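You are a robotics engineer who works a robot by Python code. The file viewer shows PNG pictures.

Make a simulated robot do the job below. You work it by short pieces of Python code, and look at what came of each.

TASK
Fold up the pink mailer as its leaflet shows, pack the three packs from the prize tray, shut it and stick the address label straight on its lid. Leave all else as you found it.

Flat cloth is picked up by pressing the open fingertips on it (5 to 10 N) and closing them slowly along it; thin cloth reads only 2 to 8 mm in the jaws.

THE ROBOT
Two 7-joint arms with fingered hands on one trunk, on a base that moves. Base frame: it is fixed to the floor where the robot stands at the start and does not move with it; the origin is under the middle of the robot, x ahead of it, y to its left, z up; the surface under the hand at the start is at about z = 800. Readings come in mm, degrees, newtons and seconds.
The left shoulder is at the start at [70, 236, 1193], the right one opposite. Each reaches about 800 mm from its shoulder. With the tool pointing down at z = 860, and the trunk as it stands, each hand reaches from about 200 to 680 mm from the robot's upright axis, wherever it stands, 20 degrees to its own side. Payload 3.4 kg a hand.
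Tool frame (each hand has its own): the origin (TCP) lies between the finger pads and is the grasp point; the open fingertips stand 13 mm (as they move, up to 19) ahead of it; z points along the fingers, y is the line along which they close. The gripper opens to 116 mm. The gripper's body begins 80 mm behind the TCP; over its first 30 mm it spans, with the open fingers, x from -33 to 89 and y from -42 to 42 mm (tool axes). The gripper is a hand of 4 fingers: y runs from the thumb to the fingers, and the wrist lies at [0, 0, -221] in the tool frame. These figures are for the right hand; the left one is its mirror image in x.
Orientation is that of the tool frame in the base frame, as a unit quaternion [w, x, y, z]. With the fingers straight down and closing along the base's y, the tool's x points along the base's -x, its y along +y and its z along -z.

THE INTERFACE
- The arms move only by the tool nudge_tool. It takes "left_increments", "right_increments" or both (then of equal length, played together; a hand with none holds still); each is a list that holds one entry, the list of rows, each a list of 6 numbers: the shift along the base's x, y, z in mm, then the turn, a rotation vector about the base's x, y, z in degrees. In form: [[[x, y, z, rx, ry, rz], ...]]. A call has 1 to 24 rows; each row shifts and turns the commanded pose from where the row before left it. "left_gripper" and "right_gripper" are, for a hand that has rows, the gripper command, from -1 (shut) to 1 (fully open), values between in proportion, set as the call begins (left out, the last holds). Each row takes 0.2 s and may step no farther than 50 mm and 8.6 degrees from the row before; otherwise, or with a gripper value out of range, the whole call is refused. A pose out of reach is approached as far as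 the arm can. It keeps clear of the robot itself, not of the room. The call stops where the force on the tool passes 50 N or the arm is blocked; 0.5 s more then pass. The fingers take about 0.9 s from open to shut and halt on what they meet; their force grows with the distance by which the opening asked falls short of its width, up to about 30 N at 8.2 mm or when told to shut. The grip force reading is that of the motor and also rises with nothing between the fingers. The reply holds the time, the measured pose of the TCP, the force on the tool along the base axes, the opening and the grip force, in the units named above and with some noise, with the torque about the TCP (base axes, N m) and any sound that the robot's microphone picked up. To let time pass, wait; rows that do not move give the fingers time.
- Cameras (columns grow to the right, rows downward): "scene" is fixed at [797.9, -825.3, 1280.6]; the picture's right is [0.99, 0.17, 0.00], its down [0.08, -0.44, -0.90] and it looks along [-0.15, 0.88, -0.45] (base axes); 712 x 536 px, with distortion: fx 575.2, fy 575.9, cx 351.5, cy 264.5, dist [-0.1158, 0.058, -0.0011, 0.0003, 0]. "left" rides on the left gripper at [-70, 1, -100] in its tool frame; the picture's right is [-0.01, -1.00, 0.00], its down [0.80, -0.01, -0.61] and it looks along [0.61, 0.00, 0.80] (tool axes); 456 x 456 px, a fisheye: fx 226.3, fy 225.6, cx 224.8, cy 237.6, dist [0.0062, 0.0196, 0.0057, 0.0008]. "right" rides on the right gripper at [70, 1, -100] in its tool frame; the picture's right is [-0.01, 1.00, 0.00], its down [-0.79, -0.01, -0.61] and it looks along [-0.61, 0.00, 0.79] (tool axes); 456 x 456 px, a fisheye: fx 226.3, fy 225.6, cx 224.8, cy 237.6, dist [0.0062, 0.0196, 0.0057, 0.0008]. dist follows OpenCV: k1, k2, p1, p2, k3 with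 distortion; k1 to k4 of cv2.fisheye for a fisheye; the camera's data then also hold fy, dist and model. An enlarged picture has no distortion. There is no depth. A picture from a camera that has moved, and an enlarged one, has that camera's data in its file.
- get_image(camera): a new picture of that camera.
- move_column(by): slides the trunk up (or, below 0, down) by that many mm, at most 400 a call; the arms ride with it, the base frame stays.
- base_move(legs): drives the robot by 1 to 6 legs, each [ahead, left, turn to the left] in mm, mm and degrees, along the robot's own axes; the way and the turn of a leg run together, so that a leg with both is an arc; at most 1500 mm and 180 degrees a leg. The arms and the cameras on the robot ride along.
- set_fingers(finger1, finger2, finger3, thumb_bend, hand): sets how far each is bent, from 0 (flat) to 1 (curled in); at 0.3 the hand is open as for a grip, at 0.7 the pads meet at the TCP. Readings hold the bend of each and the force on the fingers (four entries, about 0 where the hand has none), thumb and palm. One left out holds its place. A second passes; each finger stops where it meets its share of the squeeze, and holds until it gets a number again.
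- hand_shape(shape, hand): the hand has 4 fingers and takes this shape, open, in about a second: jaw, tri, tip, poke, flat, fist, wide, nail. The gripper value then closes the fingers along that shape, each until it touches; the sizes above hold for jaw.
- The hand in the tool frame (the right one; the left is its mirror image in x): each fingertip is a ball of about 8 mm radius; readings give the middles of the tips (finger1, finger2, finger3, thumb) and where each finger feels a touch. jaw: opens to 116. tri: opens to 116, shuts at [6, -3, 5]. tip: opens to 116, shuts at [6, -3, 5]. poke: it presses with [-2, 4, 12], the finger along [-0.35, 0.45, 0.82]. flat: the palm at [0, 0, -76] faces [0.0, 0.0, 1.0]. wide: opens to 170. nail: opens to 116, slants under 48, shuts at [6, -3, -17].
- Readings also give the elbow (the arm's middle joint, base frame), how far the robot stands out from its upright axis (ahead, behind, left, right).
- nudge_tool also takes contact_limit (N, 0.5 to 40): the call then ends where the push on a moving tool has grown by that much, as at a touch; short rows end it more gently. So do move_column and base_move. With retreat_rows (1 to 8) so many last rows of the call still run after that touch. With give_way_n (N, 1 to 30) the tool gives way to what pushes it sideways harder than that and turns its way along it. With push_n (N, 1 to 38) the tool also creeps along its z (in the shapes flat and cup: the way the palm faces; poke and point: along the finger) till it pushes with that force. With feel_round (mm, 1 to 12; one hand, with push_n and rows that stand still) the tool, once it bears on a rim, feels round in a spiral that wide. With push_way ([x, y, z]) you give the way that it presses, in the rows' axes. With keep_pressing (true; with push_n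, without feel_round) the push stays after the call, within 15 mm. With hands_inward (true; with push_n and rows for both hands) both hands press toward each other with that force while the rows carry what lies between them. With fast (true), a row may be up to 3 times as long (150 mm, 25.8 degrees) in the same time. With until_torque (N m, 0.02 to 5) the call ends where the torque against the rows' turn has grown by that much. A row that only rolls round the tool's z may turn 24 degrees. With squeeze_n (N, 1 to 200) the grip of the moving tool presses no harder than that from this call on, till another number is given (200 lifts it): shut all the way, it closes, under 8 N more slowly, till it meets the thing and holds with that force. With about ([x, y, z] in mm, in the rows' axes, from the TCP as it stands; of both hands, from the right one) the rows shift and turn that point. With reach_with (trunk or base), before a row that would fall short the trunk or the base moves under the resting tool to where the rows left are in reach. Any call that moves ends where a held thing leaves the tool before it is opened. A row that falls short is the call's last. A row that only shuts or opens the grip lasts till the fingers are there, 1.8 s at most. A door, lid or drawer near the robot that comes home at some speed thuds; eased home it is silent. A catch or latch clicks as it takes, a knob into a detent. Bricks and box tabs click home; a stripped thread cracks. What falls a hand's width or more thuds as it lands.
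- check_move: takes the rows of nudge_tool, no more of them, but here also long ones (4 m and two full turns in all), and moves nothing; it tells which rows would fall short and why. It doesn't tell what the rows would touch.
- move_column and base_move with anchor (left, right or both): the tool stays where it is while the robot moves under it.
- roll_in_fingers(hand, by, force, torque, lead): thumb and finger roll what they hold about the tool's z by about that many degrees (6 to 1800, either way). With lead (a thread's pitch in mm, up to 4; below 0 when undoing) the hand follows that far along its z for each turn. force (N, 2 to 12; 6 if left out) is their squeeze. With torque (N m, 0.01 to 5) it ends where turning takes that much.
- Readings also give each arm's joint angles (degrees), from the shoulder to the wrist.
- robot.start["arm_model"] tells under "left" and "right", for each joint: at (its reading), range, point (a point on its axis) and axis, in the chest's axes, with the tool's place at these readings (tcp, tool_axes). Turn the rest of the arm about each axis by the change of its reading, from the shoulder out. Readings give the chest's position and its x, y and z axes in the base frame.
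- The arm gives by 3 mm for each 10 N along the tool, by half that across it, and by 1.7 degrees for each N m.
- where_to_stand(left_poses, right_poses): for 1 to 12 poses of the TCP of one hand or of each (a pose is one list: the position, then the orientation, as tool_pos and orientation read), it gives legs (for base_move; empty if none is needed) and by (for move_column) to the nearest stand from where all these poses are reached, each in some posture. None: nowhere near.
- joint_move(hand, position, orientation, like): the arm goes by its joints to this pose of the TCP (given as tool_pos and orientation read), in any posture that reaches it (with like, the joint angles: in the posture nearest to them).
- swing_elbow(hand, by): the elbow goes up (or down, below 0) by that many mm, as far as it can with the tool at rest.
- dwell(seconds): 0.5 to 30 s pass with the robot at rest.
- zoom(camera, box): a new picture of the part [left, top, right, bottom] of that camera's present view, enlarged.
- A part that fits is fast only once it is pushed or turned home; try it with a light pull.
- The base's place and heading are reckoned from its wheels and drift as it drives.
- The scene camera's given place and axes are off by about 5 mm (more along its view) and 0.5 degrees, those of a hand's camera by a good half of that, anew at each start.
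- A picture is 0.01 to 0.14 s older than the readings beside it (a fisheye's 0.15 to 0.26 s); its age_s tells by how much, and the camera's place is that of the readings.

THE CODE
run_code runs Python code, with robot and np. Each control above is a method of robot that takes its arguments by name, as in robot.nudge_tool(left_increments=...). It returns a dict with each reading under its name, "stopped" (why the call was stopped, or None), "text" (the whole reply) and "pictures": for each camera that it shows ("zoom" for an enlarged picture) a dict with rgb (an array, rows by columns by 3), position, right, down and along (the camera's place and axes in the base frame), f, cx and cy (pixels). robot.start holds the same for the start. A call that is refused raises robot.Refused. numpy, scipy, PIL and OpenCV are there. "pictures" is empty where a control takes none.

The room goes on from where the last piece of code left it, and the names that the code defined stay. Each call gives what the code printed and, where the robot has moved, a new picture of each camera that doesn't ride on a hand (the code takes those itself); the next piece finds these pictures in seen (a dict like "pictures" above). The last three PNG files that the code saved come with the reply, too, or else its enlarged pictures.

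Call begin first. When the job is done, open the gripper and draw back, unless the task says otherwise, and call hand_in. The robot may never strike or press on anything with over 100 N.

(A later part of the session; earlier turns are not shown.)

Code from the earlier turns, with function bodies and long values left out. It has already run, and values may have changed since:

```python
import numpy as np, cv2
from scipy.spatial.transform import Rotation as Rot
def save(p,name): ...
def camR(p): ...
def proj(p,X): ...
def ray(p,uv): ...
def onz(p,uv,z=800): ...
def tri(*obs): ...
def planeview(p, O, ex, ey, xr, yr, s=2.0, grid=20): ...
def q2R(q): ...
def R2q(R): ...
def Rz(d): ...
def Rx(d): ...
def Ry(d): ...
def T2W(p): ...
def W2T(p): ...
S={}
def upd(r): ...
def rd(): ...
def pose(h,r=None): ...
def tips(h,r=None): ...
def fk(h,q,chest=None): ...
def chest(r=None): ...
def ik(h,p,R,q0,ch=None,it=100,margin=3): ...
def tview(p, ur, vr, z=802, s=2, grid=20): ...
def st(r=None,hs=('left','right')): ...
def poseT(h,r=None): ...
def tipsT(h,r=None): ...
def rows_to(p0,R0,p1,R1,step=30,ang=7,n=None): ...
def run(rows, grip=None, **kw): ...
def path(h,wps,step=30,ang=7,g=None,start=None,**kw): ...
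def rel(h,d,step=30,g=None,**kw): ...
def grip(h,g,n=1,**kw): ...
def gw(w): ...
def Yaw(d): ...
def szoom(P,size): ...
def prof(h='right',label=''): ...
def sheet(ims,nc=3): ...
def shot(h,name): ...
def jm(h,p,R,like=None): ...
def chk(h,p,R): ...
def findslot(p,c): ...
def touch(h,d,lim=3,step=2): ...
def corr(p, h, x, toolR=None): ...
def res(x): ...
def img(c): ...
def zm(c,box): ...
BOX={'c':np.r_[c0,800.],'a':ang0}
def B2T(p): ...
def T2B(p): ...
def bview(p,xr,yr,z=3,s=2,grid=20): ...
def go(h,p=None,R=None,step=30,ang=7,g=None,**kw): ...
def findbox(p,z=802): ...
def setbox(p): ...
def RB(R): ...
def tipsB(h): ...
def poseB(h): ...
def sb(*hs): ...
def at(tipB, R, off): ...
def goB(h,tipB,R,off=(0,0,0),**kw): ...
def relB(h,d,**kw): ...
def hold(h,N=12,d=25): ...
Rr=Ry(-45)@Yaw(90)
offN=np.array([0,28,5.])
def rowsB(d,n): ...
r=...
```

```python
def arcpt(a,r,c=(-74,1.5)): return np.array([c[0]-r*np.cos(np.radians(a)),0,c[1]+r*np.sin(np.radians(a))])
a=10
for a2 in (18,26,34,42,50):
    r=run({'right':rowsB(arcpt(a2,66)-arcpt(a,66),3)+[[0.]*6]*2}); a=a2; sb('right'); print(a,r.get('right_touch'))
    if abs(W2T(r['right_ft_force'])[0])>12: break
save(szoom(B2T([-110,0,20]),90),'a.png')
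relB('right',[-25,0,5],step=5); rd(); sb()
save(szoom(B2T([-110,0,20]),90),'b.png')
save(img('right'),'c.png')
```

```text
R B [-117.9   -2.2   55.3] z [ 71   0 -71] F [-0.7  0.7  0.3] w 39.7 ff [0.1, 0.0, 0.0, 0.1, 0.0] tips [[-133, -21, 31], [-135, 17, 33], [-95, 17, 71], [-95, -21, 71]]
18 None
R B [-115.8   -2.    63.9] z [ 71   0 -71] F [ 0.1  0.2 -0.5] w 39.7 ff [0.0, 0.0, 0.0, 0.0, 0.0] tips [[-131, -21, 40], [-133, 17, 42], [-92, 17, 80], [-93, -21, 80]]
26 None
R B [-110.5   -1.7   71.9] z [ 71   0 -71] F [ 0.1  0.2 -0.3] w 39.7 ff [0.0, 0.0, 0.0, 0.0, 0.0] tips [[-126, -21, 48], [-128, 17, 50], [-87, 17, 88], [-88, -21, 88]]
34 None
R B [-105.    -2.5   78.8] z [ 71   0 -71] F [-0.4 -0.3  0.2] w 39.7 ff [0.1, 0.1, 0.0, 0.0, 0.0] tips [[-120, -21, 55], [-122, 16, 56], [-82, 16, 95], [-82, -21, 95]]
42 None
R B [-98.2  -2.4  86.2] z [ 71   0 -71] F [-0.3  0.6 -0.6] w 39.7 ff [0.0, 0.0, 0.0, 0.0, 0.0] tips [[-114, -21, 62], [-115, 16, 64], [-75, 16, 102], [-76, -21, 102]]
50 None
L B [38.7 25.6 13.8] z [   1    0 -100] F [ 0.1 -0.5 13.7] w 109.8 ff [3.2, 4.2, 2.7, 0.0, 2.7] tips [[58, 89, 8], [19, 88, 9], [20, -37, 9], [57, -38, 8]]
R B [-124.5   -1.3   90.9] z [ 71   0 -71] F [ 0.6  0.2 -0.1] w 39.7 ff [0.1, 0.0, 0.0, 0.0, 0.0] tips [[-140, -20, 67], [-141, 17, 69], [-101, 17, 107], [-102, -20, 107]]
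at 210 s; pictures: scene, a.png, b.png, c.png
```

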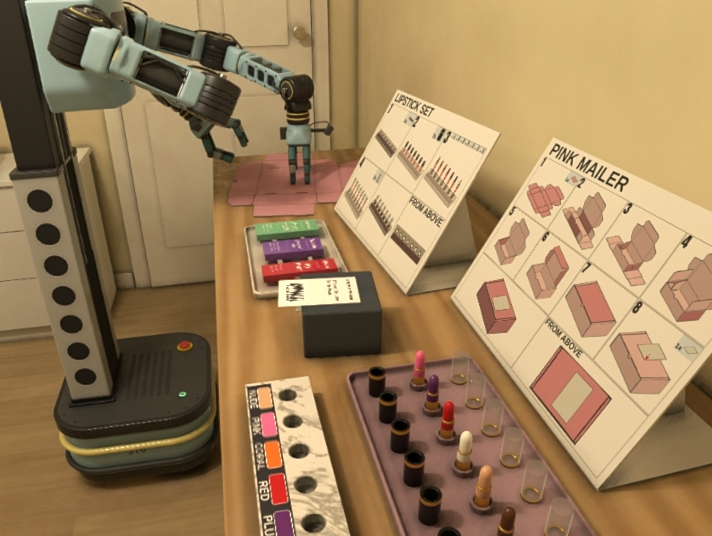

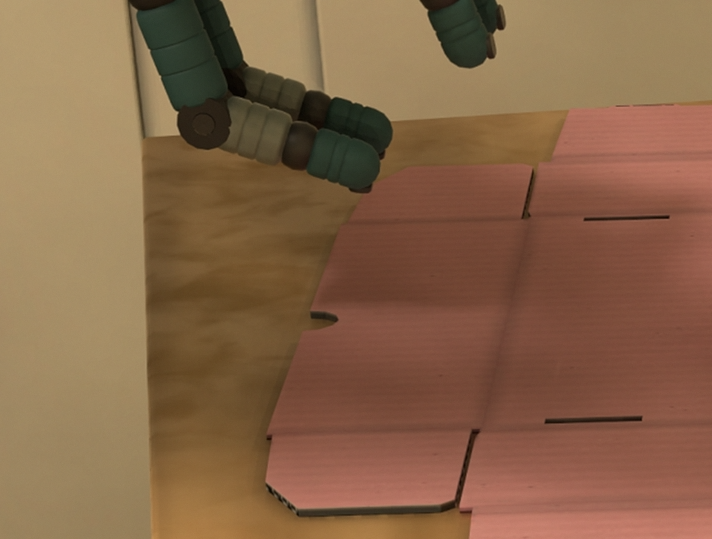

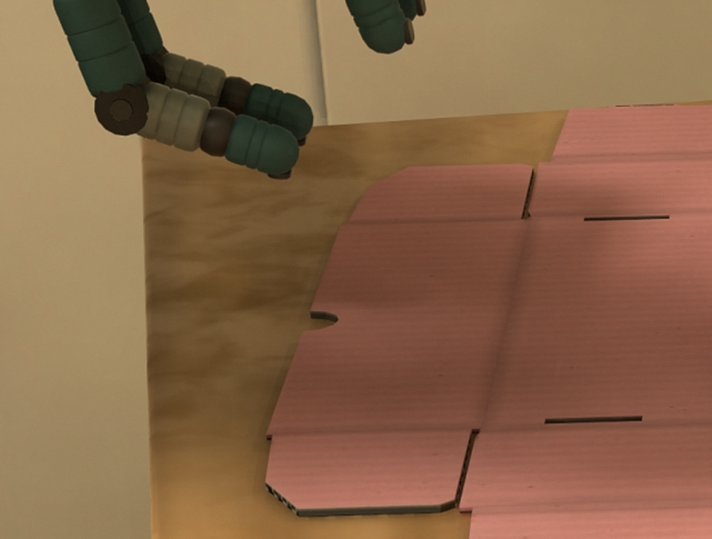

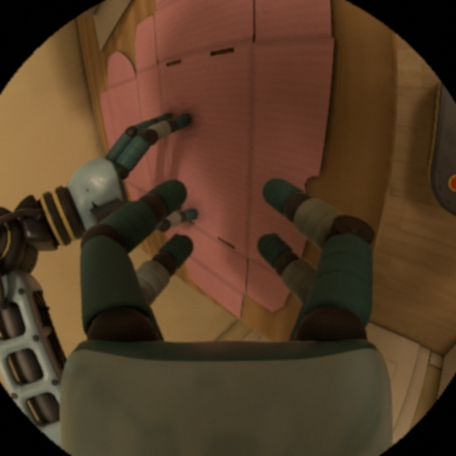

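```python
goB('right',[-166,0,40],Rr,offN); goB('right',[-166,0,14],Rr,offN); rd(); sb()
p=zm('right',[200,40,340,280]); save(p,'a.png')
p=img('right'); save(bview(p,(-200,100),(-200,200),s=2.5),'b.png')
save(szoom(B2T([-110,-150,5]),50),'c.png')
```

```text
L B [38.6 25.6 14.3] z [   1    0 -100] F [ 0.1  1.  14.2] w 110.5 ff [3.9, 4.2, 3.6, 0.0, 2.8] tips [[58, 88, 9], [20, 88, 8], [20, -37, 9], [58, -37, 9]]
R B [-149.8   -2.3   38.3] z [ 71   0 -71] F [0.4 1.  0.6] w 39.7 ff [0.1, 0.0, 0.1, 0.0, 0.0] tips [[-165, -21, 14], [-167, 17, 16], [-126, 17, 54], [-127, -21, 54]]
at 213 s; pictures: scene, a.png, b.png, c.png
```

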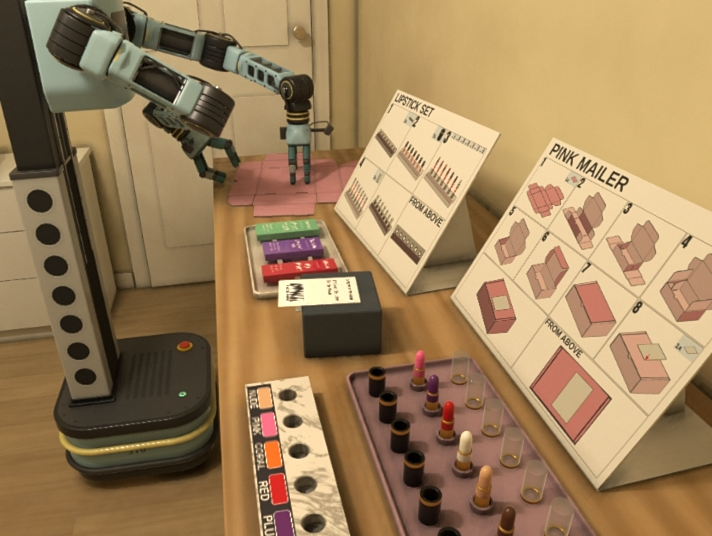

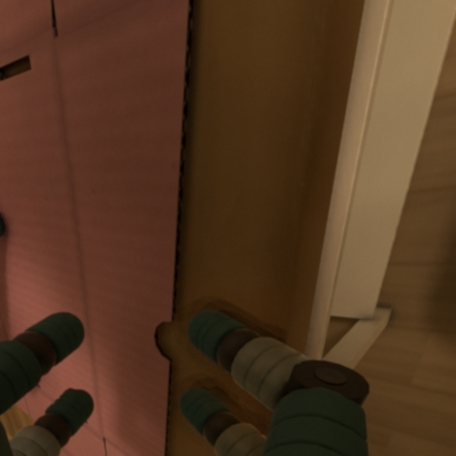

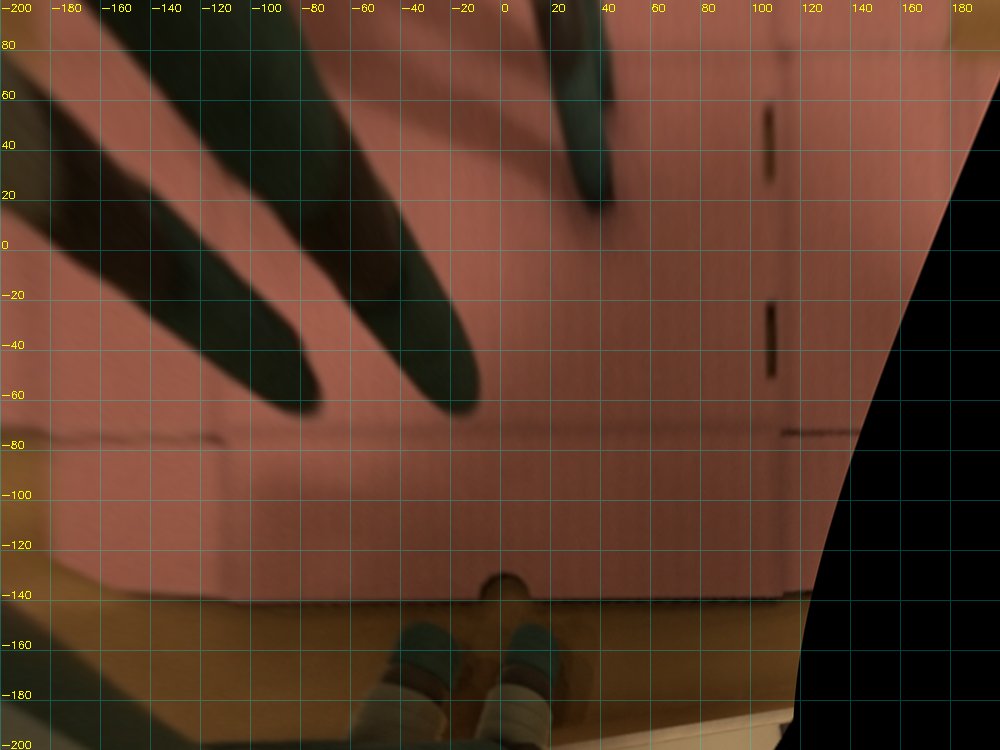

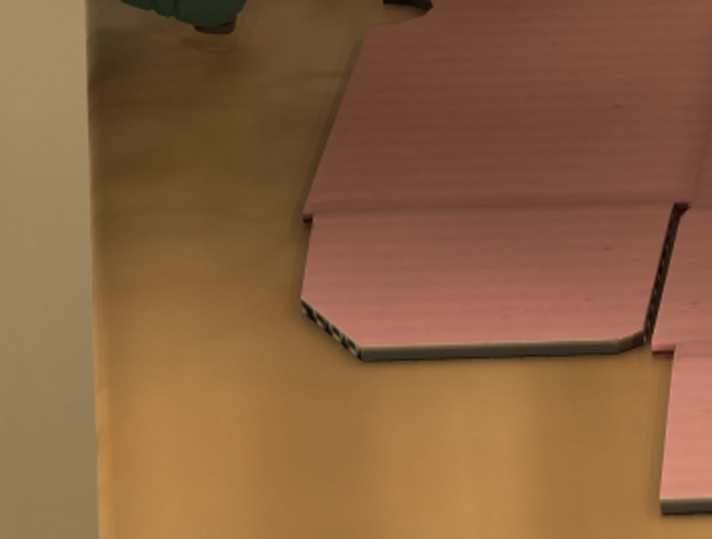

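```python
BOX['c']=B2T([2,0.5,0])
r=run({'left':[[0.]*6]*6},push_n=26,keep_pressing=True)
goB('right',[-155,0,14],Rr,offN); touch('right',[0,0,-10],2,step=1.5)
r=run({'right':[[0.]*6]*5},push_n=4,push_way=[0,0,-1]); sb('right')
def FB(h): return Rz(-BOX['a'])@W2T(S['r'][h+'_ft_force'])
for i in range(9):
    r=run({'right':rowsB([2,0,0],2)+[[0.]*6]*2},push_n=4,push_way=[0,0,-1]); sb('right'); print(r.get('right_touch'))
    if FB('right')[0]<-11: break
def rotrows(h,axisB,cB,deg,n,shift=(0,0,0),start=None):
    # rows that turn the hand rigidly about a line of the box frame
    p,R=start or poseT(h); ax=Rz(BOX['a'])@np.asarray(axisB,float); c=B2T(cB); rows=[]
    dR=Rot.from_rotvec(ax*np.radians(deg/n)).as_matrix(); sh=Rz(BOX['a'])@np.asarray(shift,float)/n
    for i in range(n):
        p1=c+dR@(p-c); rows+=rows_to(p,R,p1+sh,dR@R,n=1); p,R=p1,dR@R
    return rows
a=0
for k in range(7):
    r=run({'right':rotrows('right',[0,1,0],[-74,0,2],4 if k<3 else 7,3)+[[0.]*6]*2}); a+=4 if k<3 else 7
    F=FB('right'); ca,sa=np.cos(np.radians(a)),np.sin(np.radians(a))
    print(a,'axial %.1f tang %.1f'%(-F[0]*ca+F[2]*sa,-F[0]*sa-F[2]*ca),r.get('right_touch'),np.round(tipsB('right')[:2]).tolist())
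    if np.linalg.norm(F)<2 or np.linalg.norm(F)>22: break
sb()
save(szoom(B2T([-110,0,20]),90),'a.png')
```

```text
STOP: stopped in row 7 (right hand): the force on the tool changed by as much as was asked; the commanded pose now lies on the row's line, as far along as the tool got
R B [-138.7    2.7   31.5] z [ 71   0 -71] F [-0.1  0.   4.7] w 39.4 ff [2.7, 1.8, 0.0, 0.1, 0.0] tips [[-155, -17, 9], [-154, 22, 9], [-115, 21, 47], [-116, -16, 48]]
R B [-138.4    3.    32.4] z [ 71   0 -71] F [-1.9 -0.4  5.3] w 39.9 ff [2.8, 3.2, 0.0, 0.0, 0.0] tips [[-155, -16, 9], [-155, 22, 9], [-115, 22, 48], [-116, -16, 48]]
[[19.2, 30.8, 14.8], [-17.8, 31.7, 14.1], None, None]
R B [-134.9    1.8   32.4] z [ 71   0 -71] F [-1.5  0.7  4.2] w 40.2 ff [2.1, 1.3, 0.0, 0.0, 0.0] tips [[-152, -17, 9], [-152, 21, 8], [-111, 21, 48], [-112, -17, 48]]
[[19.0, 31.7, 14.3], [-18.1, 31.7, 12.6], None, None]
R B [-133.1    2.2   31.8] z [ 71   0 -71] F [-0.9  0.2  3. ] w 40.2 ff [1.1, 1.3, 0.0, 0.0, 0.0] tips [[-149, -16, 8], [-150, 21, 9], [-110, 21, 48], [-111, -17, 48]]
[[18.9, 30.6, 13.9], [-17.3, 30.9, 13.8], None, None]
R B [-131.2    2.1   30.2] z [ 71   0 -71] F [-1.  -0.4  2.7] w 39.8 ff [1.4, 1.6, 0.1, 0.0, 0.1] tips [[-147, -16, 6], [-148, 20, 7], [-108, 21, 46], [-109, -17, 46]]
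[[18.6, 29.7, 13.7], [-18.0, 29.8, 13.7], None, None]
R B [-130.     2.7   31.6] z [ 70   0 -71] F [-3.4 -0.2  5.8] w 39.8 ff [2.8, 4.3, 0.0, 0.1, 0.1] tips [[-146, -16, 8], [-147, 21, 9], [-107, 22, 47], [-107, -16, 48]]
[[18.7, 30.3, 14.9], [-18.4, 31.0, 13.6], None, None]
R B [-128.9    1.7   32.3] z [ 70   0 -71] F [-4.6 -0.5  4.9] w 40.5 ff [1.2, 5.6, 0.0, 0.0, 0.1] tips [[-146, -17, 8], [-146, 20, 8], [-105, 21, 48], [-106, -17, 48]]
[[18.6, 30.5, 12.7], [-17.8, 30.4, 12.2], None, None]
R B [-128.6    1.7   32.5] z [ 70   1 -71] F [-7.3 -0.3  2.6] w 40.3 ff [1.6, 6.1, 0.1, 0.0, 0.1] tips [[-146, -17, 8], [-146, 20, 9], [-105, 21, 48], [-106, -17, 48]]
[[18.8, 29.3, 12.2], [-18.5, 28.8, 11.0], None, None]
R B [-128.4    2.4   33. ] z [ 70   1 -72] F [-11.8   0.2   4.5] w 40.3 ff [6.3, 6.2, 0.0, 0.0, 0.1] tips [[-146, -16, 9], [-146, 21, 9], [-105, 21, 49], [-106, -16, 49]]
[[18.0, 29.4, 13.3], [-19.9, 30.6, 13.4], None, None]
4 axial 10.4 tang 1.2 [[17.1, 30.3, 12.8], [-21.4, 31.2, 13.1], None, None] [[-144.0, -17.0, 14.0], [-144.0, 19.0, 13.0]]
8 axial 12.1 tang 2.1 [[15.7, 30.5, 14.8], [-22.1, 31.2, 12.4], None, None] [[-143.0, -18.0, 19.0], [-144.0, 20.0, 17.0]]
12 axial 13.0 tang 3.2 [[16.2, 30.7, 12.8], [-22.9, 31.2, 14.0], None, None] [[-141.0, -18.0, 22.0], [-143.0, 20.0, 21.0]]
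19 axial 11.0 tang 2.8 [[15.8, 30.4, 12.9], [-22.1, 30.7, 13.0], None, None] [[-138.0, -17.0, 31.0], [-139.0, 20.0, 31.0]]
26 axial 0.2 tang -0.4 None [[-128.0, -16.0, 38.0], [-128.0, 21.0, 38.0]]
L B [38.1 23.7 12.3] z [   1    0 -100] F [ 0.9  0.9 25.4] w 108.2 ff [6.2, 6.4, 10.0, 0.0, 2.5] tips [[57, 87, 8], [19, 88, 8], [19, -40, 7], [57, -39, 9]]
R B [-103.     2.6   51.2] z [ 33   0 -94] F [0.  0.1 0.4] w 39.9 ff [0.0, 0.0, 0.0, 0.0, 0.0] tips [[-128, -16, 38], [-128, 21, 38], [-75, 21, 55], [-76, -16, 56]]
at 235 s; pictures: scene, a.png
```

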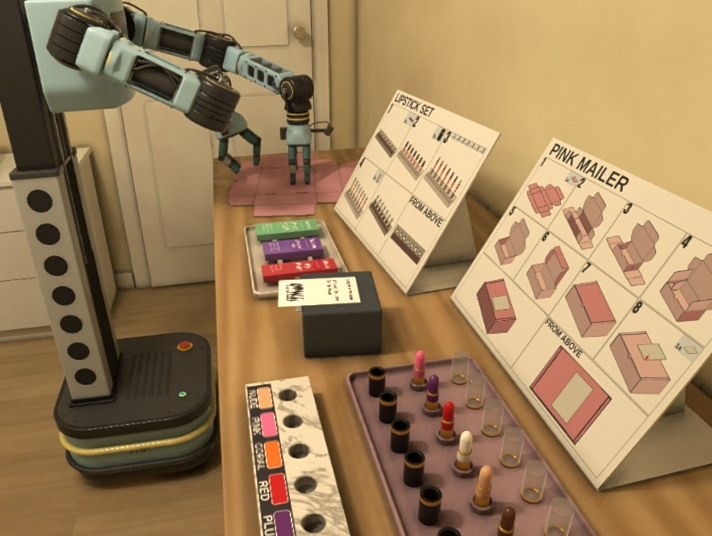

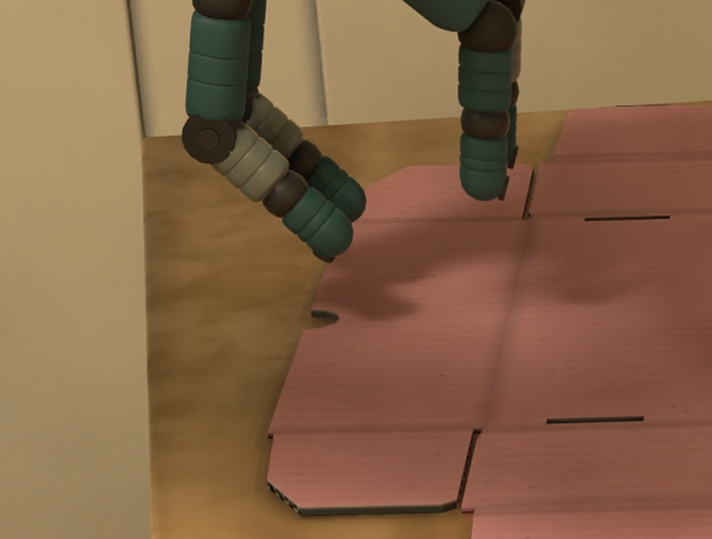

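```python
goB('right',[-110,-60,110],Ry(-10)@Yaw(90),offN)
go('right',[470,200,950],Yaw(90))
relB('left',[0,0,80]); rd(); setbox(img('left'))
goB('left',[0,222,70],Yaw(90))
upd(robot.hand_shape(shape='wide',hand='left')); grip('left',156/85-1,n=4); rd(); sb('left'); print(S['r']['left_fingertips'])
goB('left',[0,222,18],Yaw(90)); rd(); sb('left')
p=img('left'); save(p,'a.png'); save(bview(p,(-140,140),(100,330),s=2.5),'b.png')
```

```text
box [564.4 394.5] -9.42 3
L B [ -3.4 225.2  70.5] z [   1    0 -100] F [-0.2 -0.5  0.1] w 155.8 ff [0.0, 0.0, 0.0, 0.0, 0.0] tips [[-90, 245, 77], [-88, 207, 78], [83, 206, 79], [83, 244, 79]]
[[-19.9, 86.1, -7.4], [18.4, 84.3, -8.0], [19.5, -86.7, -7.7], [-18.5, -86.8, -7.6]]
L B [  1.  222.6  19.5] z [  -1    0 -100] F [-0.3 -0.2  0. ] w 155.7 ff [0.0, 0.0, 0.1, 0.0, 0.0] tips [[-85, 243, 27], [-83, 204, 28], [88, 203, 27], [88, 241, 27]]
at 248 s; pictures: scene, a.png, b.png
```

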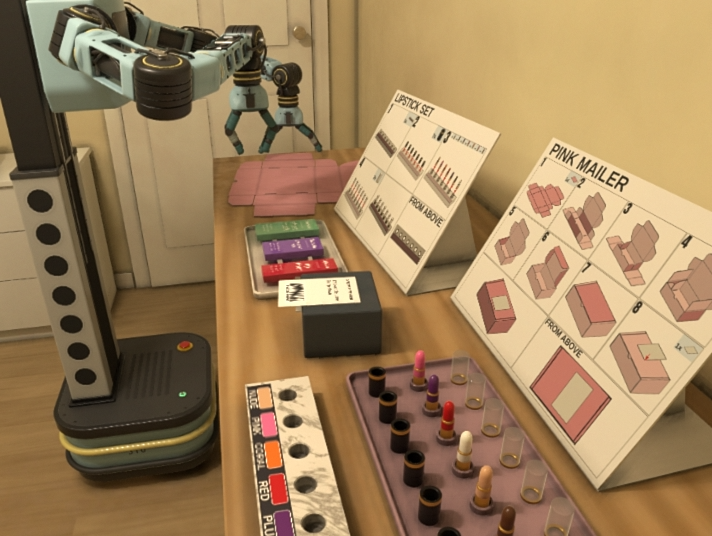

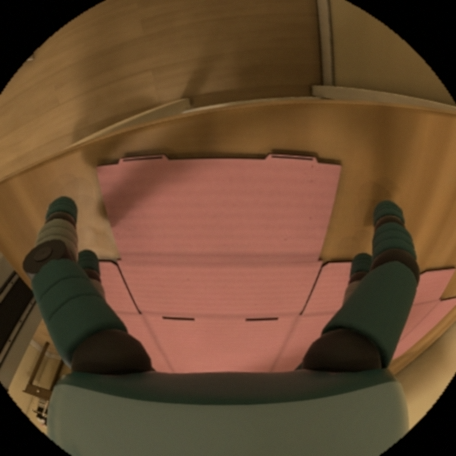

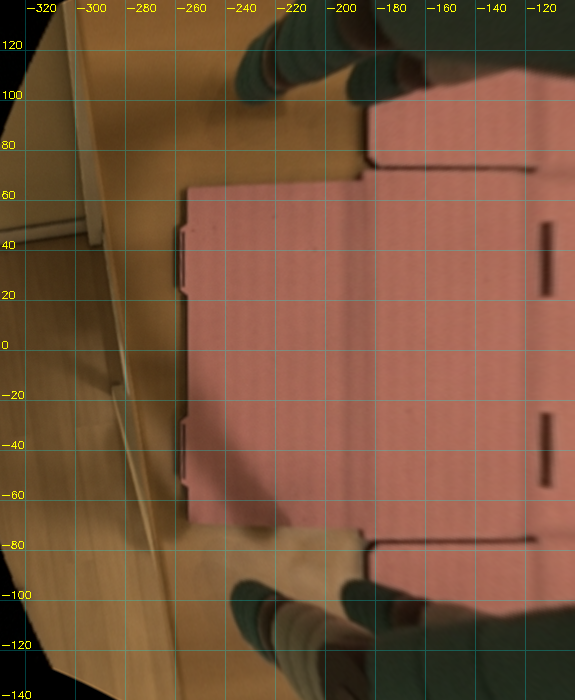

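```python
BOX['c']=B2T([-2,1,0])
goB('left',[0,222,10],Yaw(90)); touch('left',[0,0,-14],2,step=1.5); sb('left')
relB('left',[0,0,1.5])
r=run({'left':[[0.]*6]*4},grip={'left':144/85-1}); sb('left')
r=run({'left':[[0.]*6]*6},push_n=2); sb('left')
r=run({'left':[[0.]*6]*6},grip={'left':134/85-1},push_n=3); sb('left'); print(r.get('left_touch'))
p0,R0=poseT('left'); pB,RBh=poseB('left')
oldbox=dict(BOX)
BOX['c']=np.array([486,400,800.]); BOX['a']=0
p1=B2T(pB); R1=RB(RBh)
r=run({'left':rows_to(p0,R0,p1,R1,n=22)},push_n=2.5); sb('left')
save(bview(img('left'),(-140,140),(60,330),s=2.5),'b.png')
```

```text
STOP: stopped in row 10 (left hand): the force on the tool changed by as much as was asked; the commanded pose now lies on the row's line, as far along as the tool got
L B [  0.1 221.4  -0.5] z [   0    0 -100] F [-0.7  0.9 -0.3] w 157.3 ff [0.0, 0.0, 0.0, 0.1, 0.0] tips [[-88, 240, 7], [-87, 202, 8], [87, 202, 7], [87, 240, 7]]
STOP: stopped in row 4 (left hand): the held thing left the tool; the commanded pose is now the measured one
L B [  1.1 220.4   4.8] z [  -1    0 -100] F [ 0.4 -0.3  0. ] w 147.6 ff [0.3, 0.1, 0.1, 0.0, 0.1] tips [[-80, 239, 11], [-80, 202, 10], [83, 201, 8], [82, 240, 9]]
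L B [ -0.  219.9   5.2] z [  -1    0 -100] F [-1.  -0.2  3.5] w 141.6 ff [1.0, 1.2, 0.1, 0.1, 0.4] tips [[-80, 238, 11], [-79, 201, 10], [80, 201, 8], [81, 240, 8]]
L B [  2.8 219.9  12.6] z [  -1    0 -100] F [ 2.9 -0.8  5.6] w 116.0 ff [1.5, 3.3, 0.7, 0.0, 0.6] tips [[-63, 239, 9], [-64, 201, 9], [71, 201, 7], [69, 239, 8]]
[[-19.1, 65.7, 10.9], [18.7, 66.1, 11.3], [19.4, -63.6, 8.4], [-17.7, -62.8, 10.7]]
STOP: stopped in row 4 (left hand): the held thing left the tool; the commanded pose is now the measured one
L B [103.7 212.7  11.7] z [  -1    0 -100] F [ 0.5  1.  -1. ] w 134.4 ff [0.1, 0.0, 0.0, 0.0, 0.0] tips [[31, 243, 14], [27, 205, 14], [175, 183, 12], [180, 220, 11]]
at 259 s; pictures: scene, b.png
```

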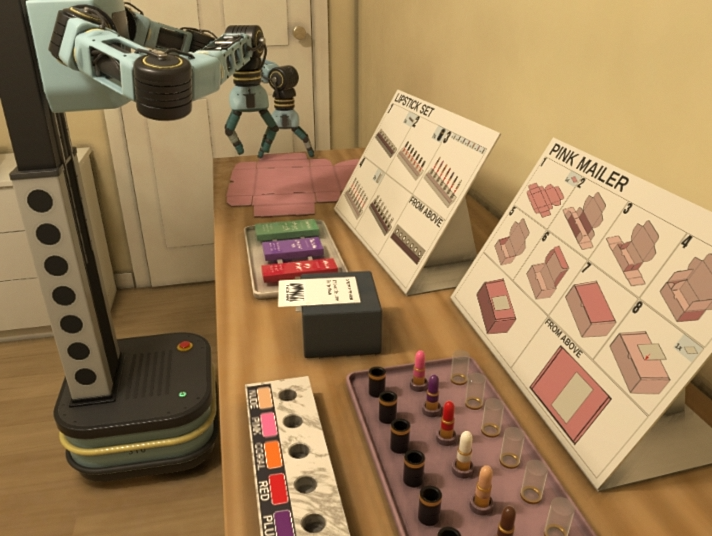

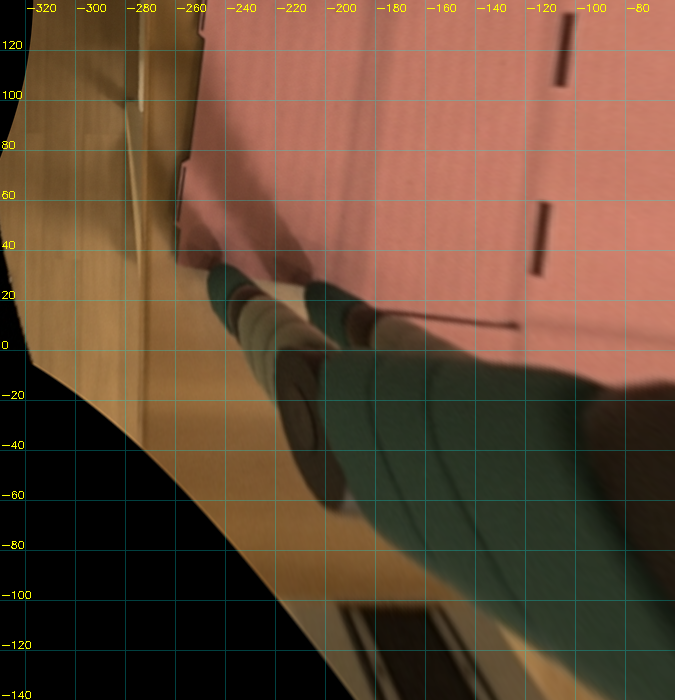

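```python
BOX.update(oldbox)
relB('left',[0,0,25]); grip('left',146/85-1,n=5); rd(); print(S['r']['left_fingertips'],S['r']['left_gripper_width'])
goB('left',[0,222,35],Yaw(90)); rd()
p=img('left'); save(bview(p,(-140,140),(60,330),s=2.5),'b.png'); findbox(p); sb('left')
```

```text
[[-19.1, 80.9, -5.2], [18.5, 80.3, -5.0], [18.7, -81.2, -4.6], [-18.8, -80.5, -5.1]] 146.4
slots 0
L B [  0.1 220.5  35.7] z [   0    0 -100] F [0.5 0.3 0. ] w 146.4 ff [0.1, 0.0, 0.1, 0.0, 0.1] tips [[-81, 240, 41], [-80, 202, 41], [81, 202, 40], [81, 239, 41]]
at 263 s; pictures: scene, b.png
```

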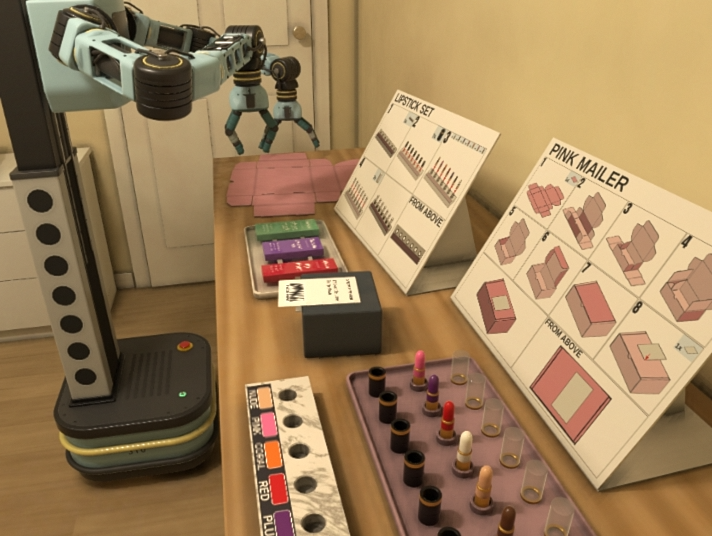

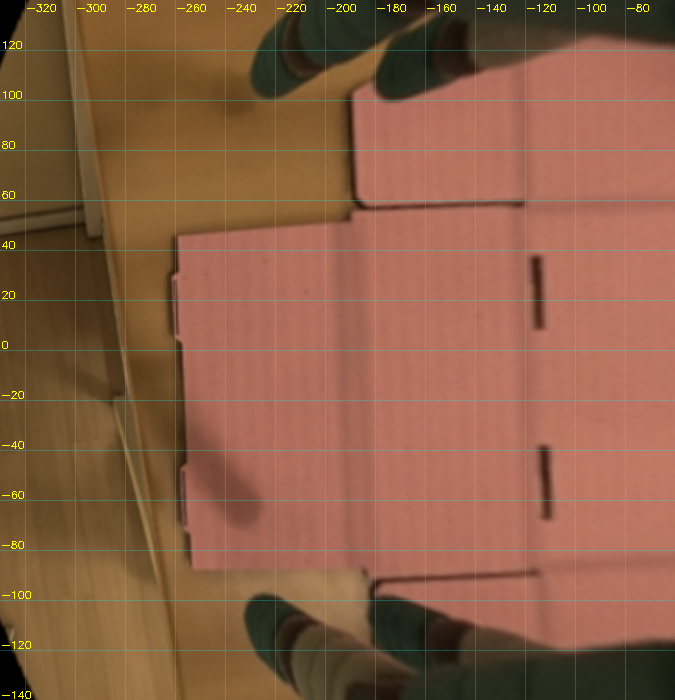

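```python
BOX['c']=B2T([-10,4.8,0]); BOX['a']+=2.6
goB('left',[0,222,14],Yaw(90)); touch('left',[0,0,-16],2,step=1.5); rd(); sb('left')
p0,R0=poseT('left'); pB,RBh=poseB('left')
BOX['c']=np.array([486,400,800.]); BOX['a']=2
p1=B2T(pB); R1=RB(RBh)
rows=rows_to(p0,R0,p1,R1,n=24)
for i in range(0,24,6):
    r=run({'left':rows[i:i+6]},push_n=1.5); sb('left')
BOX['a']=0
save(bview(img('left'),(-140,140),(60,330),s=2.5),'b.png')
```

```text
STOP: stopped in row 10 (left hand): the force on the tool changed by as much as was asked; the commanded pose now lies on the row's line, as far along as the tool got
L B [  2.2 221.5   2.3] z [   0    0 -100] F [0.4 0.3 0.5] w 146.7 ff [0.3, 0.2, 0.0, 0.0, 0.0] tips [[-79, 241, 7], [-78, 203, 7], [83, 203, 7], [83, 240, 8]]
L B [ 78.4 220.7   2.5] z [   0    0 -100] F [ 0.  -0.2  2.3] w 146.6 ff [0.5, 0.5, 0.7, 0.0, 0.3] tips [[1, 249, 8], [-4, 212, 7], [157, 192, 7], [161, 230, 8]]
L B [ 53.2 222.    3.1] z [   0    0 -100] F [ 1.  -1.2  2.1] w 147.0 ff [0.3, 0.5, 0.7, 0.0, 0.3] tips [[-26, 247, 8], [-28, 210, 8], [133, 197, 8], [135, 234, 8]]
L B [ 27.7 223.1   2.9] z [   0    0 -100] F [1.1 0.  1.4] w 146.7 ff [0.4, 0.4, 0.8, 0.0, 0.2] tips [[-52, 246, 7], [-53, 208, 8], [108, 201, 8], [109, 239, 8]]
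L B [  1.8 223.    2.3] z [   0    0 -100] F [ 1.6 -0.2  1.6] w 147.4 ff [0.3, 0.4, 0.8, 0.0, 0.2] tips [[-80, 242, 7], [-78, 204, 7], [83, 205, 7], [82, 242, 8]]
at 274 s; pictures: scene, b.png
```

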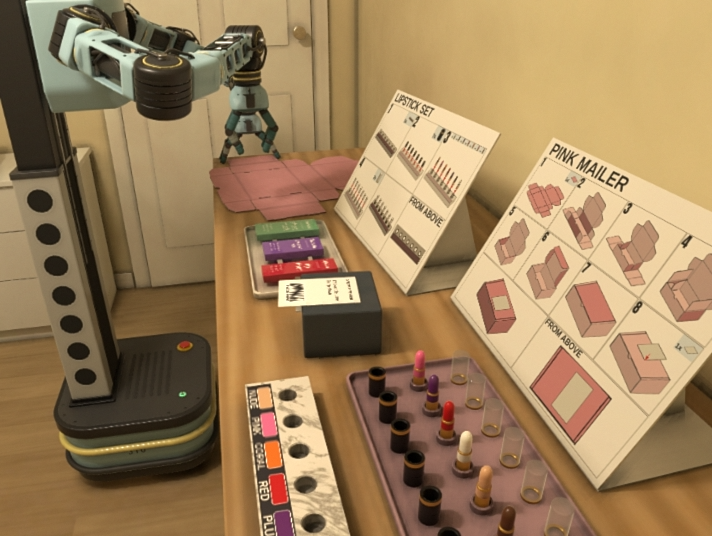

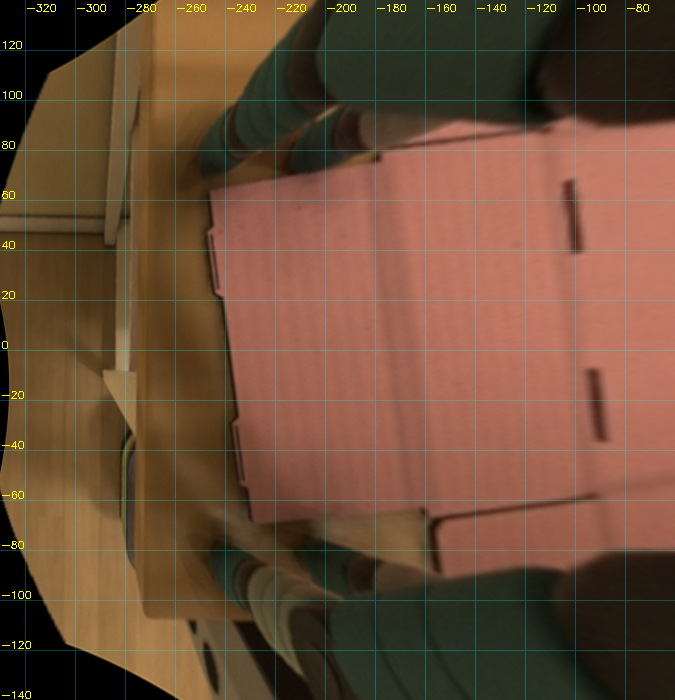

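```python
BOX['c']=B2T([29,-12,0]); BOX['a']=7.2
relB('left',[0,0,0.7])
Rp=Ry(-12)@Yaw(90)
goB('right',[153,-166,70],Rp,(0,0,5),g=-1); rd(); p=img('right'); findbox(p); save(bview(p,(60,260),(-280,-60),s=2.5),'a.png'); sb('right')
```

```text
slots 1
R B [ 151.  -171.7   75.6] z [ 21   0 -98] F [-0.5  0.5 -0.4] w 0.0 ff [0.0, 0.0, 0.0, 0.0, 0.1] tips [[144, -191, 71], [146, -153, 71], [156, -153, 74], [154, -190, 74]]
at 278 s; pictures: scene, a.png
```

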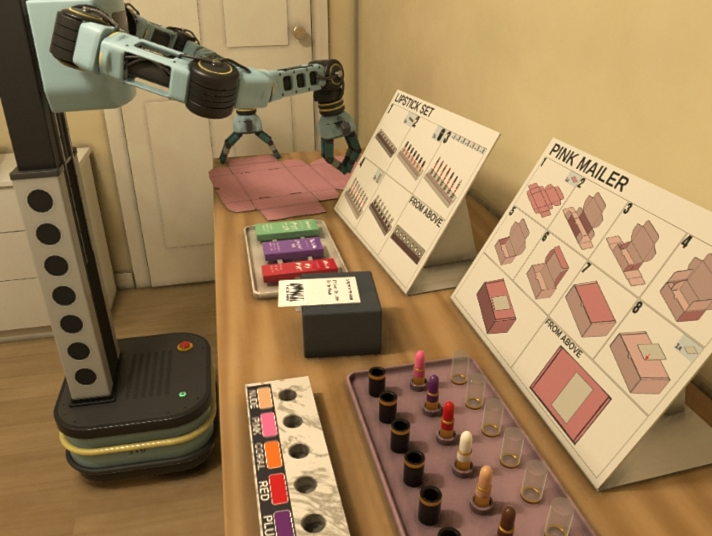

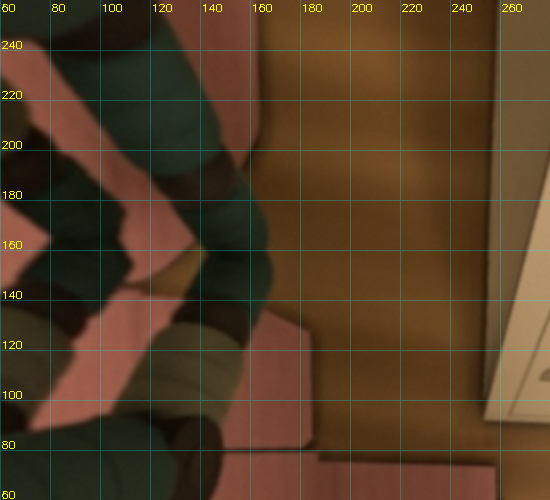

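```python
BOX['c']=B2T([4,-2,0])
goB('right',[90,-110,90],Rp,(0,0,5))
goB('right',[90,-110,90],Ry(-12)@Yaw(0),(0,0,5))
Rp=Ry(-12)@Yaw(-90)
goB('right',[90,-110,90],Rp,(0,0,5))
goB('right',[154,-165,40],Rp,(0,0,5)); goB('right',[154,-165,18],Rp,(0,0,5))
touch('right',[0,0,-14],2,step=1.5); rd(); sb()
piv=[0,222,0]
rows=rotrows('right',[0,0,1],piv,-8.2,16)
for i in range(0,16,8):
    r=run({'right':rows[i:i+8]},push_n=1.5,push_way=[0,0,-1]); sb('right')
rel('right',[0,0,70]); rel('left',[0,0,70]); rd()
BOX['c']=np.array([492,388,800.]); BOX['a']=0
p=img('left'); save(bview(p,(-200,200),(-200,300),s=2),'a.png')
```

```text
STOP: stopped in row 10 (right hand): the force on the tool changed by as much as was asked; the commanded pose now lies on the row's line, as far along as the tool got
L B [ -9.1 239.3   2.5] z [   0    0 -100] F [-0.6 -0.6  0.8] w 147.1 ff [0.2, 0.1, 0.2, 0.0, 0.1] tips [[-89, 265, 8], [-92, 228, 7], [70, 213, 7], [73, 251, 8]]
R B [ 154.5 -166.5   13.8] z [ 21   0 -98] F [-0.7  0.3 -0.5] w 0.0 ff [0.0, 0.0, 0.0, 0.1, 0.0] tips [[163, -148, 13], [161, -185, 12], [151, -186, 10], [154, -148, 12]]
R B [ 127.6 -174.9   13.5] z [ 21  -1 -98] F [-0.1 -0.   2.3] w 0.0 ff [0.0, 0.0, 0.1, 0.0, 0.1] tips [[137, -157, 13], [132, -194, 11], [123, -194, 10], [129, -156, 12]]
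R B [  97.3 -185.1   13.5] z [ 21  -3 -98] F [1.  0.1 1.4] w 0.0 ff [0.0, 0.0, 0.0, 0.1, 0.0] tips [[108, -168, 13], [101, -204, 11], [91, -204, 10], [100, -166, 12]]
at 298 s; pictures: scene, a.png
```

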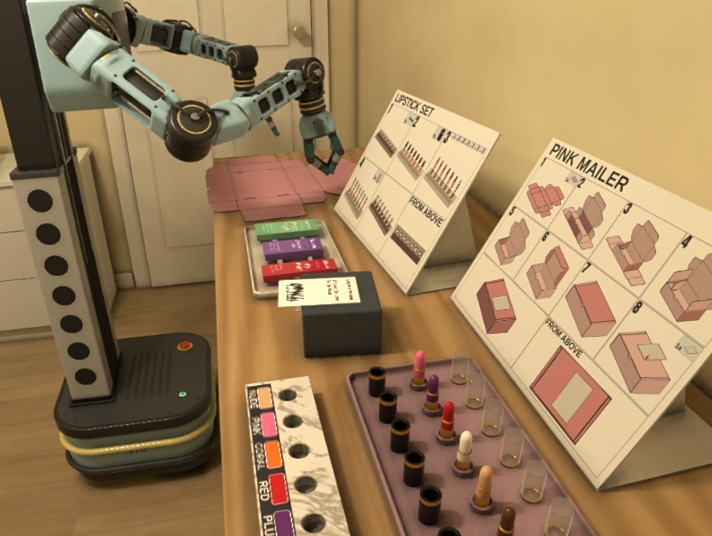

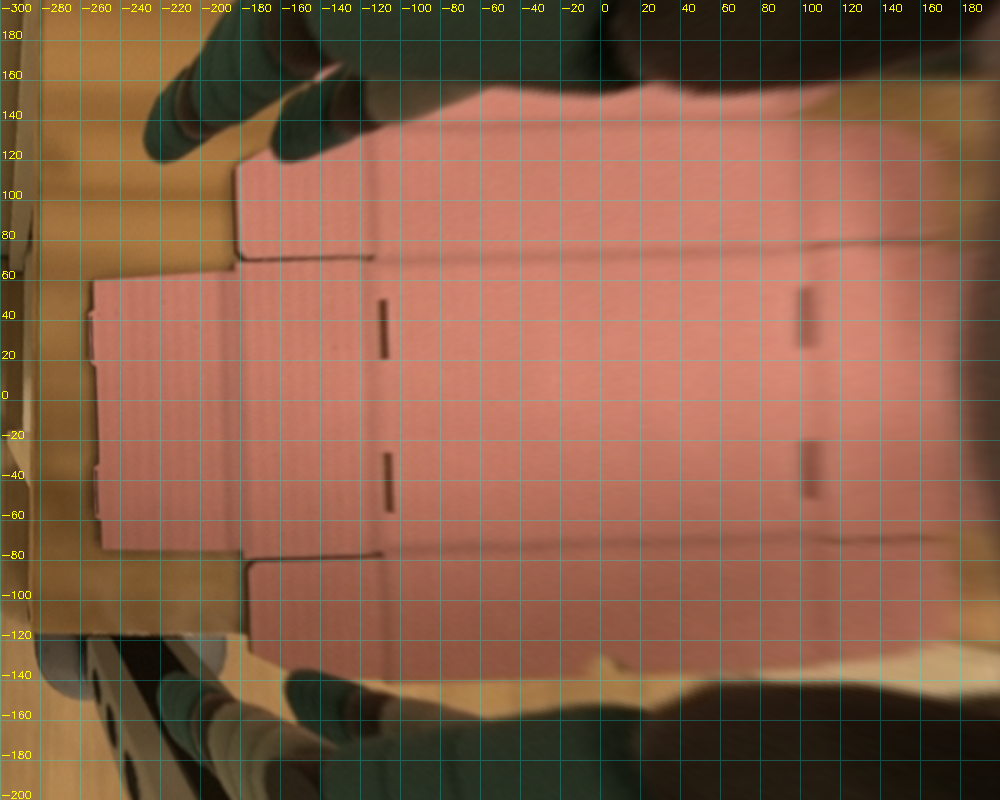

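```python
BOX['c']=np.array([492.5,387,800.]); BOX['a']=1.8
goB('right',[-20,-170,130],Ry(-10)@Yaw(0)); 
upd(robot.hand_shape(shape='jaw',hand='left'))
goB('left',[15,55,110],Yaw(0),g=gw(60)); rd(); setbox(img('left'))
goB('right',[-60,-150,110],Ry(-10)@Yaw(90),g=gw(40))
upd(robot.move_column(by=60))
goB('left',[15,55,26],Yaw(0)); hold('left',24); sb('left')
Rr=Ry(-35)@Yaw(90)
goB('right',[-170,-55,50],Ry(-15)@Yaw(90),offN); st(hs=['right'])
print(chk('right',*at([-165,-55,-14],Rr,offN)))
```

```text
box [494.7 383.9] 1.84 3
STOP: stopped in row 8 (left hand): the force on the tool changed by as much as was asked; the commanded pose now lies on the row's line, as far along as the tool got
L B [13.6 54.4 16.5] z [   0    0 -100] F [-2.   3.6 25.4] w 59.7 ff [5.7, 6.9, 5.4, 0.0, 7.6] tips [[32, 93, 11], [-6, 94, 12], [-6, 17, 12], [33, 16, 11]]
R T [354.9 321.3 859.5] z [ 25   1 -97] y [-97  -3 -25] F [ 0.4 -0.8 -0.6] w 40.2 ff [0.0, 0.0, 0.1, 0.0, 0.0, 0.0] q [ 37  36 -88 132  24 -96 -90]
  >> None ['left_touch: [[-17.7, 42.7, 12.6], [19.4, 41.9, 13.3], [18.7, -41.8, 12.6], [-17.6, -42.0, 12.7]]']
every row is in reach
right fingertips at the last pose, as now bent (base frame): [[188.0, 410.0, 787.0], [172.0, 445.0, 787.0], [213.0, 463.0, 820.0], [230.0, 429.0, 820.0]]
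at 318 s; pictures: scene
```

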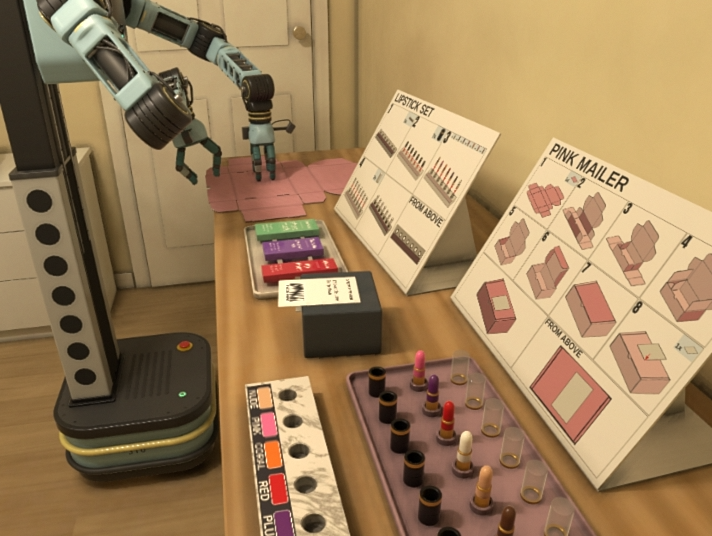

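```python
goB('right',[-162,-55,-12],Rr,offN); goB('right',[-135,-55,-11],Rr,offN,step=8); sb('right')
def fpt(a,r,Y,c=(-74,1.5),gap=9.5):
    # fingertip centre behind the front wall standing at angle a
    ca,sa=np.cos(np.radians(a)),np.sin(np.radians(a))
    return np.array([c[0]-r*ca-gap*sa,Y,c[1]+r*sa-gap*ca])
def pitchF(a): return np.interp(a,[0,30,90,140],[35,35,10,0])
for a,rr in ((8,60),(16,56),(25,52),(35,50),(45,50),(60,50),(75,50),(90,50)):
    goB('right',fpt(a,rr,-55),Ry(-pitchF(a))@Yaw(90),offN,step=5); r=run({'right':[[0.]*6]*3})
    F=FB('right'); ca,sa=np.cos(np.radians(a)),np.sin(np.radians(a))
    print(a,'axial %.1f tang %.1f'%(-F[0]*ca+F[2]*sa,-F[0]*sa-F[2]*ca),r.get('right_touch'),np.round(tipsB('right')[:2]).tolist())
    if np.linalg.norm(F)>18: break
sb()
save(szoom(B2T([-60,0,30]),120),'a.png'); save(np.hstack([img('left')['rgb'],img('right')['rgb']]),'b.png')
```

```text
R B [-114.5  -56.3   10.1] z [ 57   0 -82] F [-2.3  0.3 -1.3] w 40.8 ff [1.1, 0.8, 0.0, 0.1, 0.1] tips [[-136, -75, -11], [-135, -37, -10], [-90, -36, 23], [-89, -75, 23]]
8 axial 3.2 tang 3.5 [[19.5, 24.8, 5.0], [-19.3, 25.9, -4.9], None, None] [[-134.0, -73.0, 1.0], [-134.0, -34.0, 1.0]]
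16 axial 3.3 tang 2.7 [[19.1, 26.3, -7.8], [-19.2, 26.1, -8.1], None, None] [[-131.0, -74.0, 8.0], [-131.0, -36.0, 7.0]]
25 axial 3.4 tang 4.1 [[19.1, 26.3, -8.7], [-19.7, 27.0, -10.4], None, None] [[-126.0, -74.0, 17.0], [-127.0, -36.0, 17.0]]
35 axial 2.8 tang 5.1 [[19.1, 25.2, -6.3], [-18.6, 25.9, -6.6], None, None] [[-121.0, -75.0, 24.0], [-121.0, -37.0, 25.0]]
45 axial 2.0 tang 4.1 [[19.6, 23.2, -1.8], [-19.7, 24.1, -2.3], None, None] [[-116.0, -74.0, 29.0], [-115.0, -37.0, 28.0]]
60 axial -1.9 tang 4.0 [[17.8, 22.3, 3.4], [-19.2, 22.9, 3.3], None, None] [[-108.0, -73.0, 37.0], [-107.0, -35.0, 38.0]]
75 axial -2.6 tang 4.2 [[17.7, 22.0, 3.6], [-18.3, 23.0, 3.6], None, None] [[-98.0, -73.0, 49.0], [-97.0, -35.0, 49.0]]
90 axial -2.1 tang 2.7 [[17.4, 21.0, 5.4], [-18.9, 21.8, 5.1], None, None] [[-83.0, -74.0, 53.0], [-83.0, -36.0, 53.0]]
L B [13.6 52.2 15.2] z [   0   -1 -100] F [-0.2 -1.1 23.1] w 49.6 ff [6.1, 4.9, 5.2, 0.0, 7.1] tips [[32, 81, 12], [-6, 82, 11], [-5, 20, 11], [32, 19, 11]]
R B [-55.2 -54.9  62.4] z [ 17   0 -98] F [-2.7  1.2 -2.1] w 40.3 ff [1.3, 2.8, 0.0, 0.0, 0.1] tips [[-83, -74, 53], [-83, -36, 53], [-28, -35, 63], [-26, -74, 63]]
at 338 s; pictures: scene, a.png, b.png
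```

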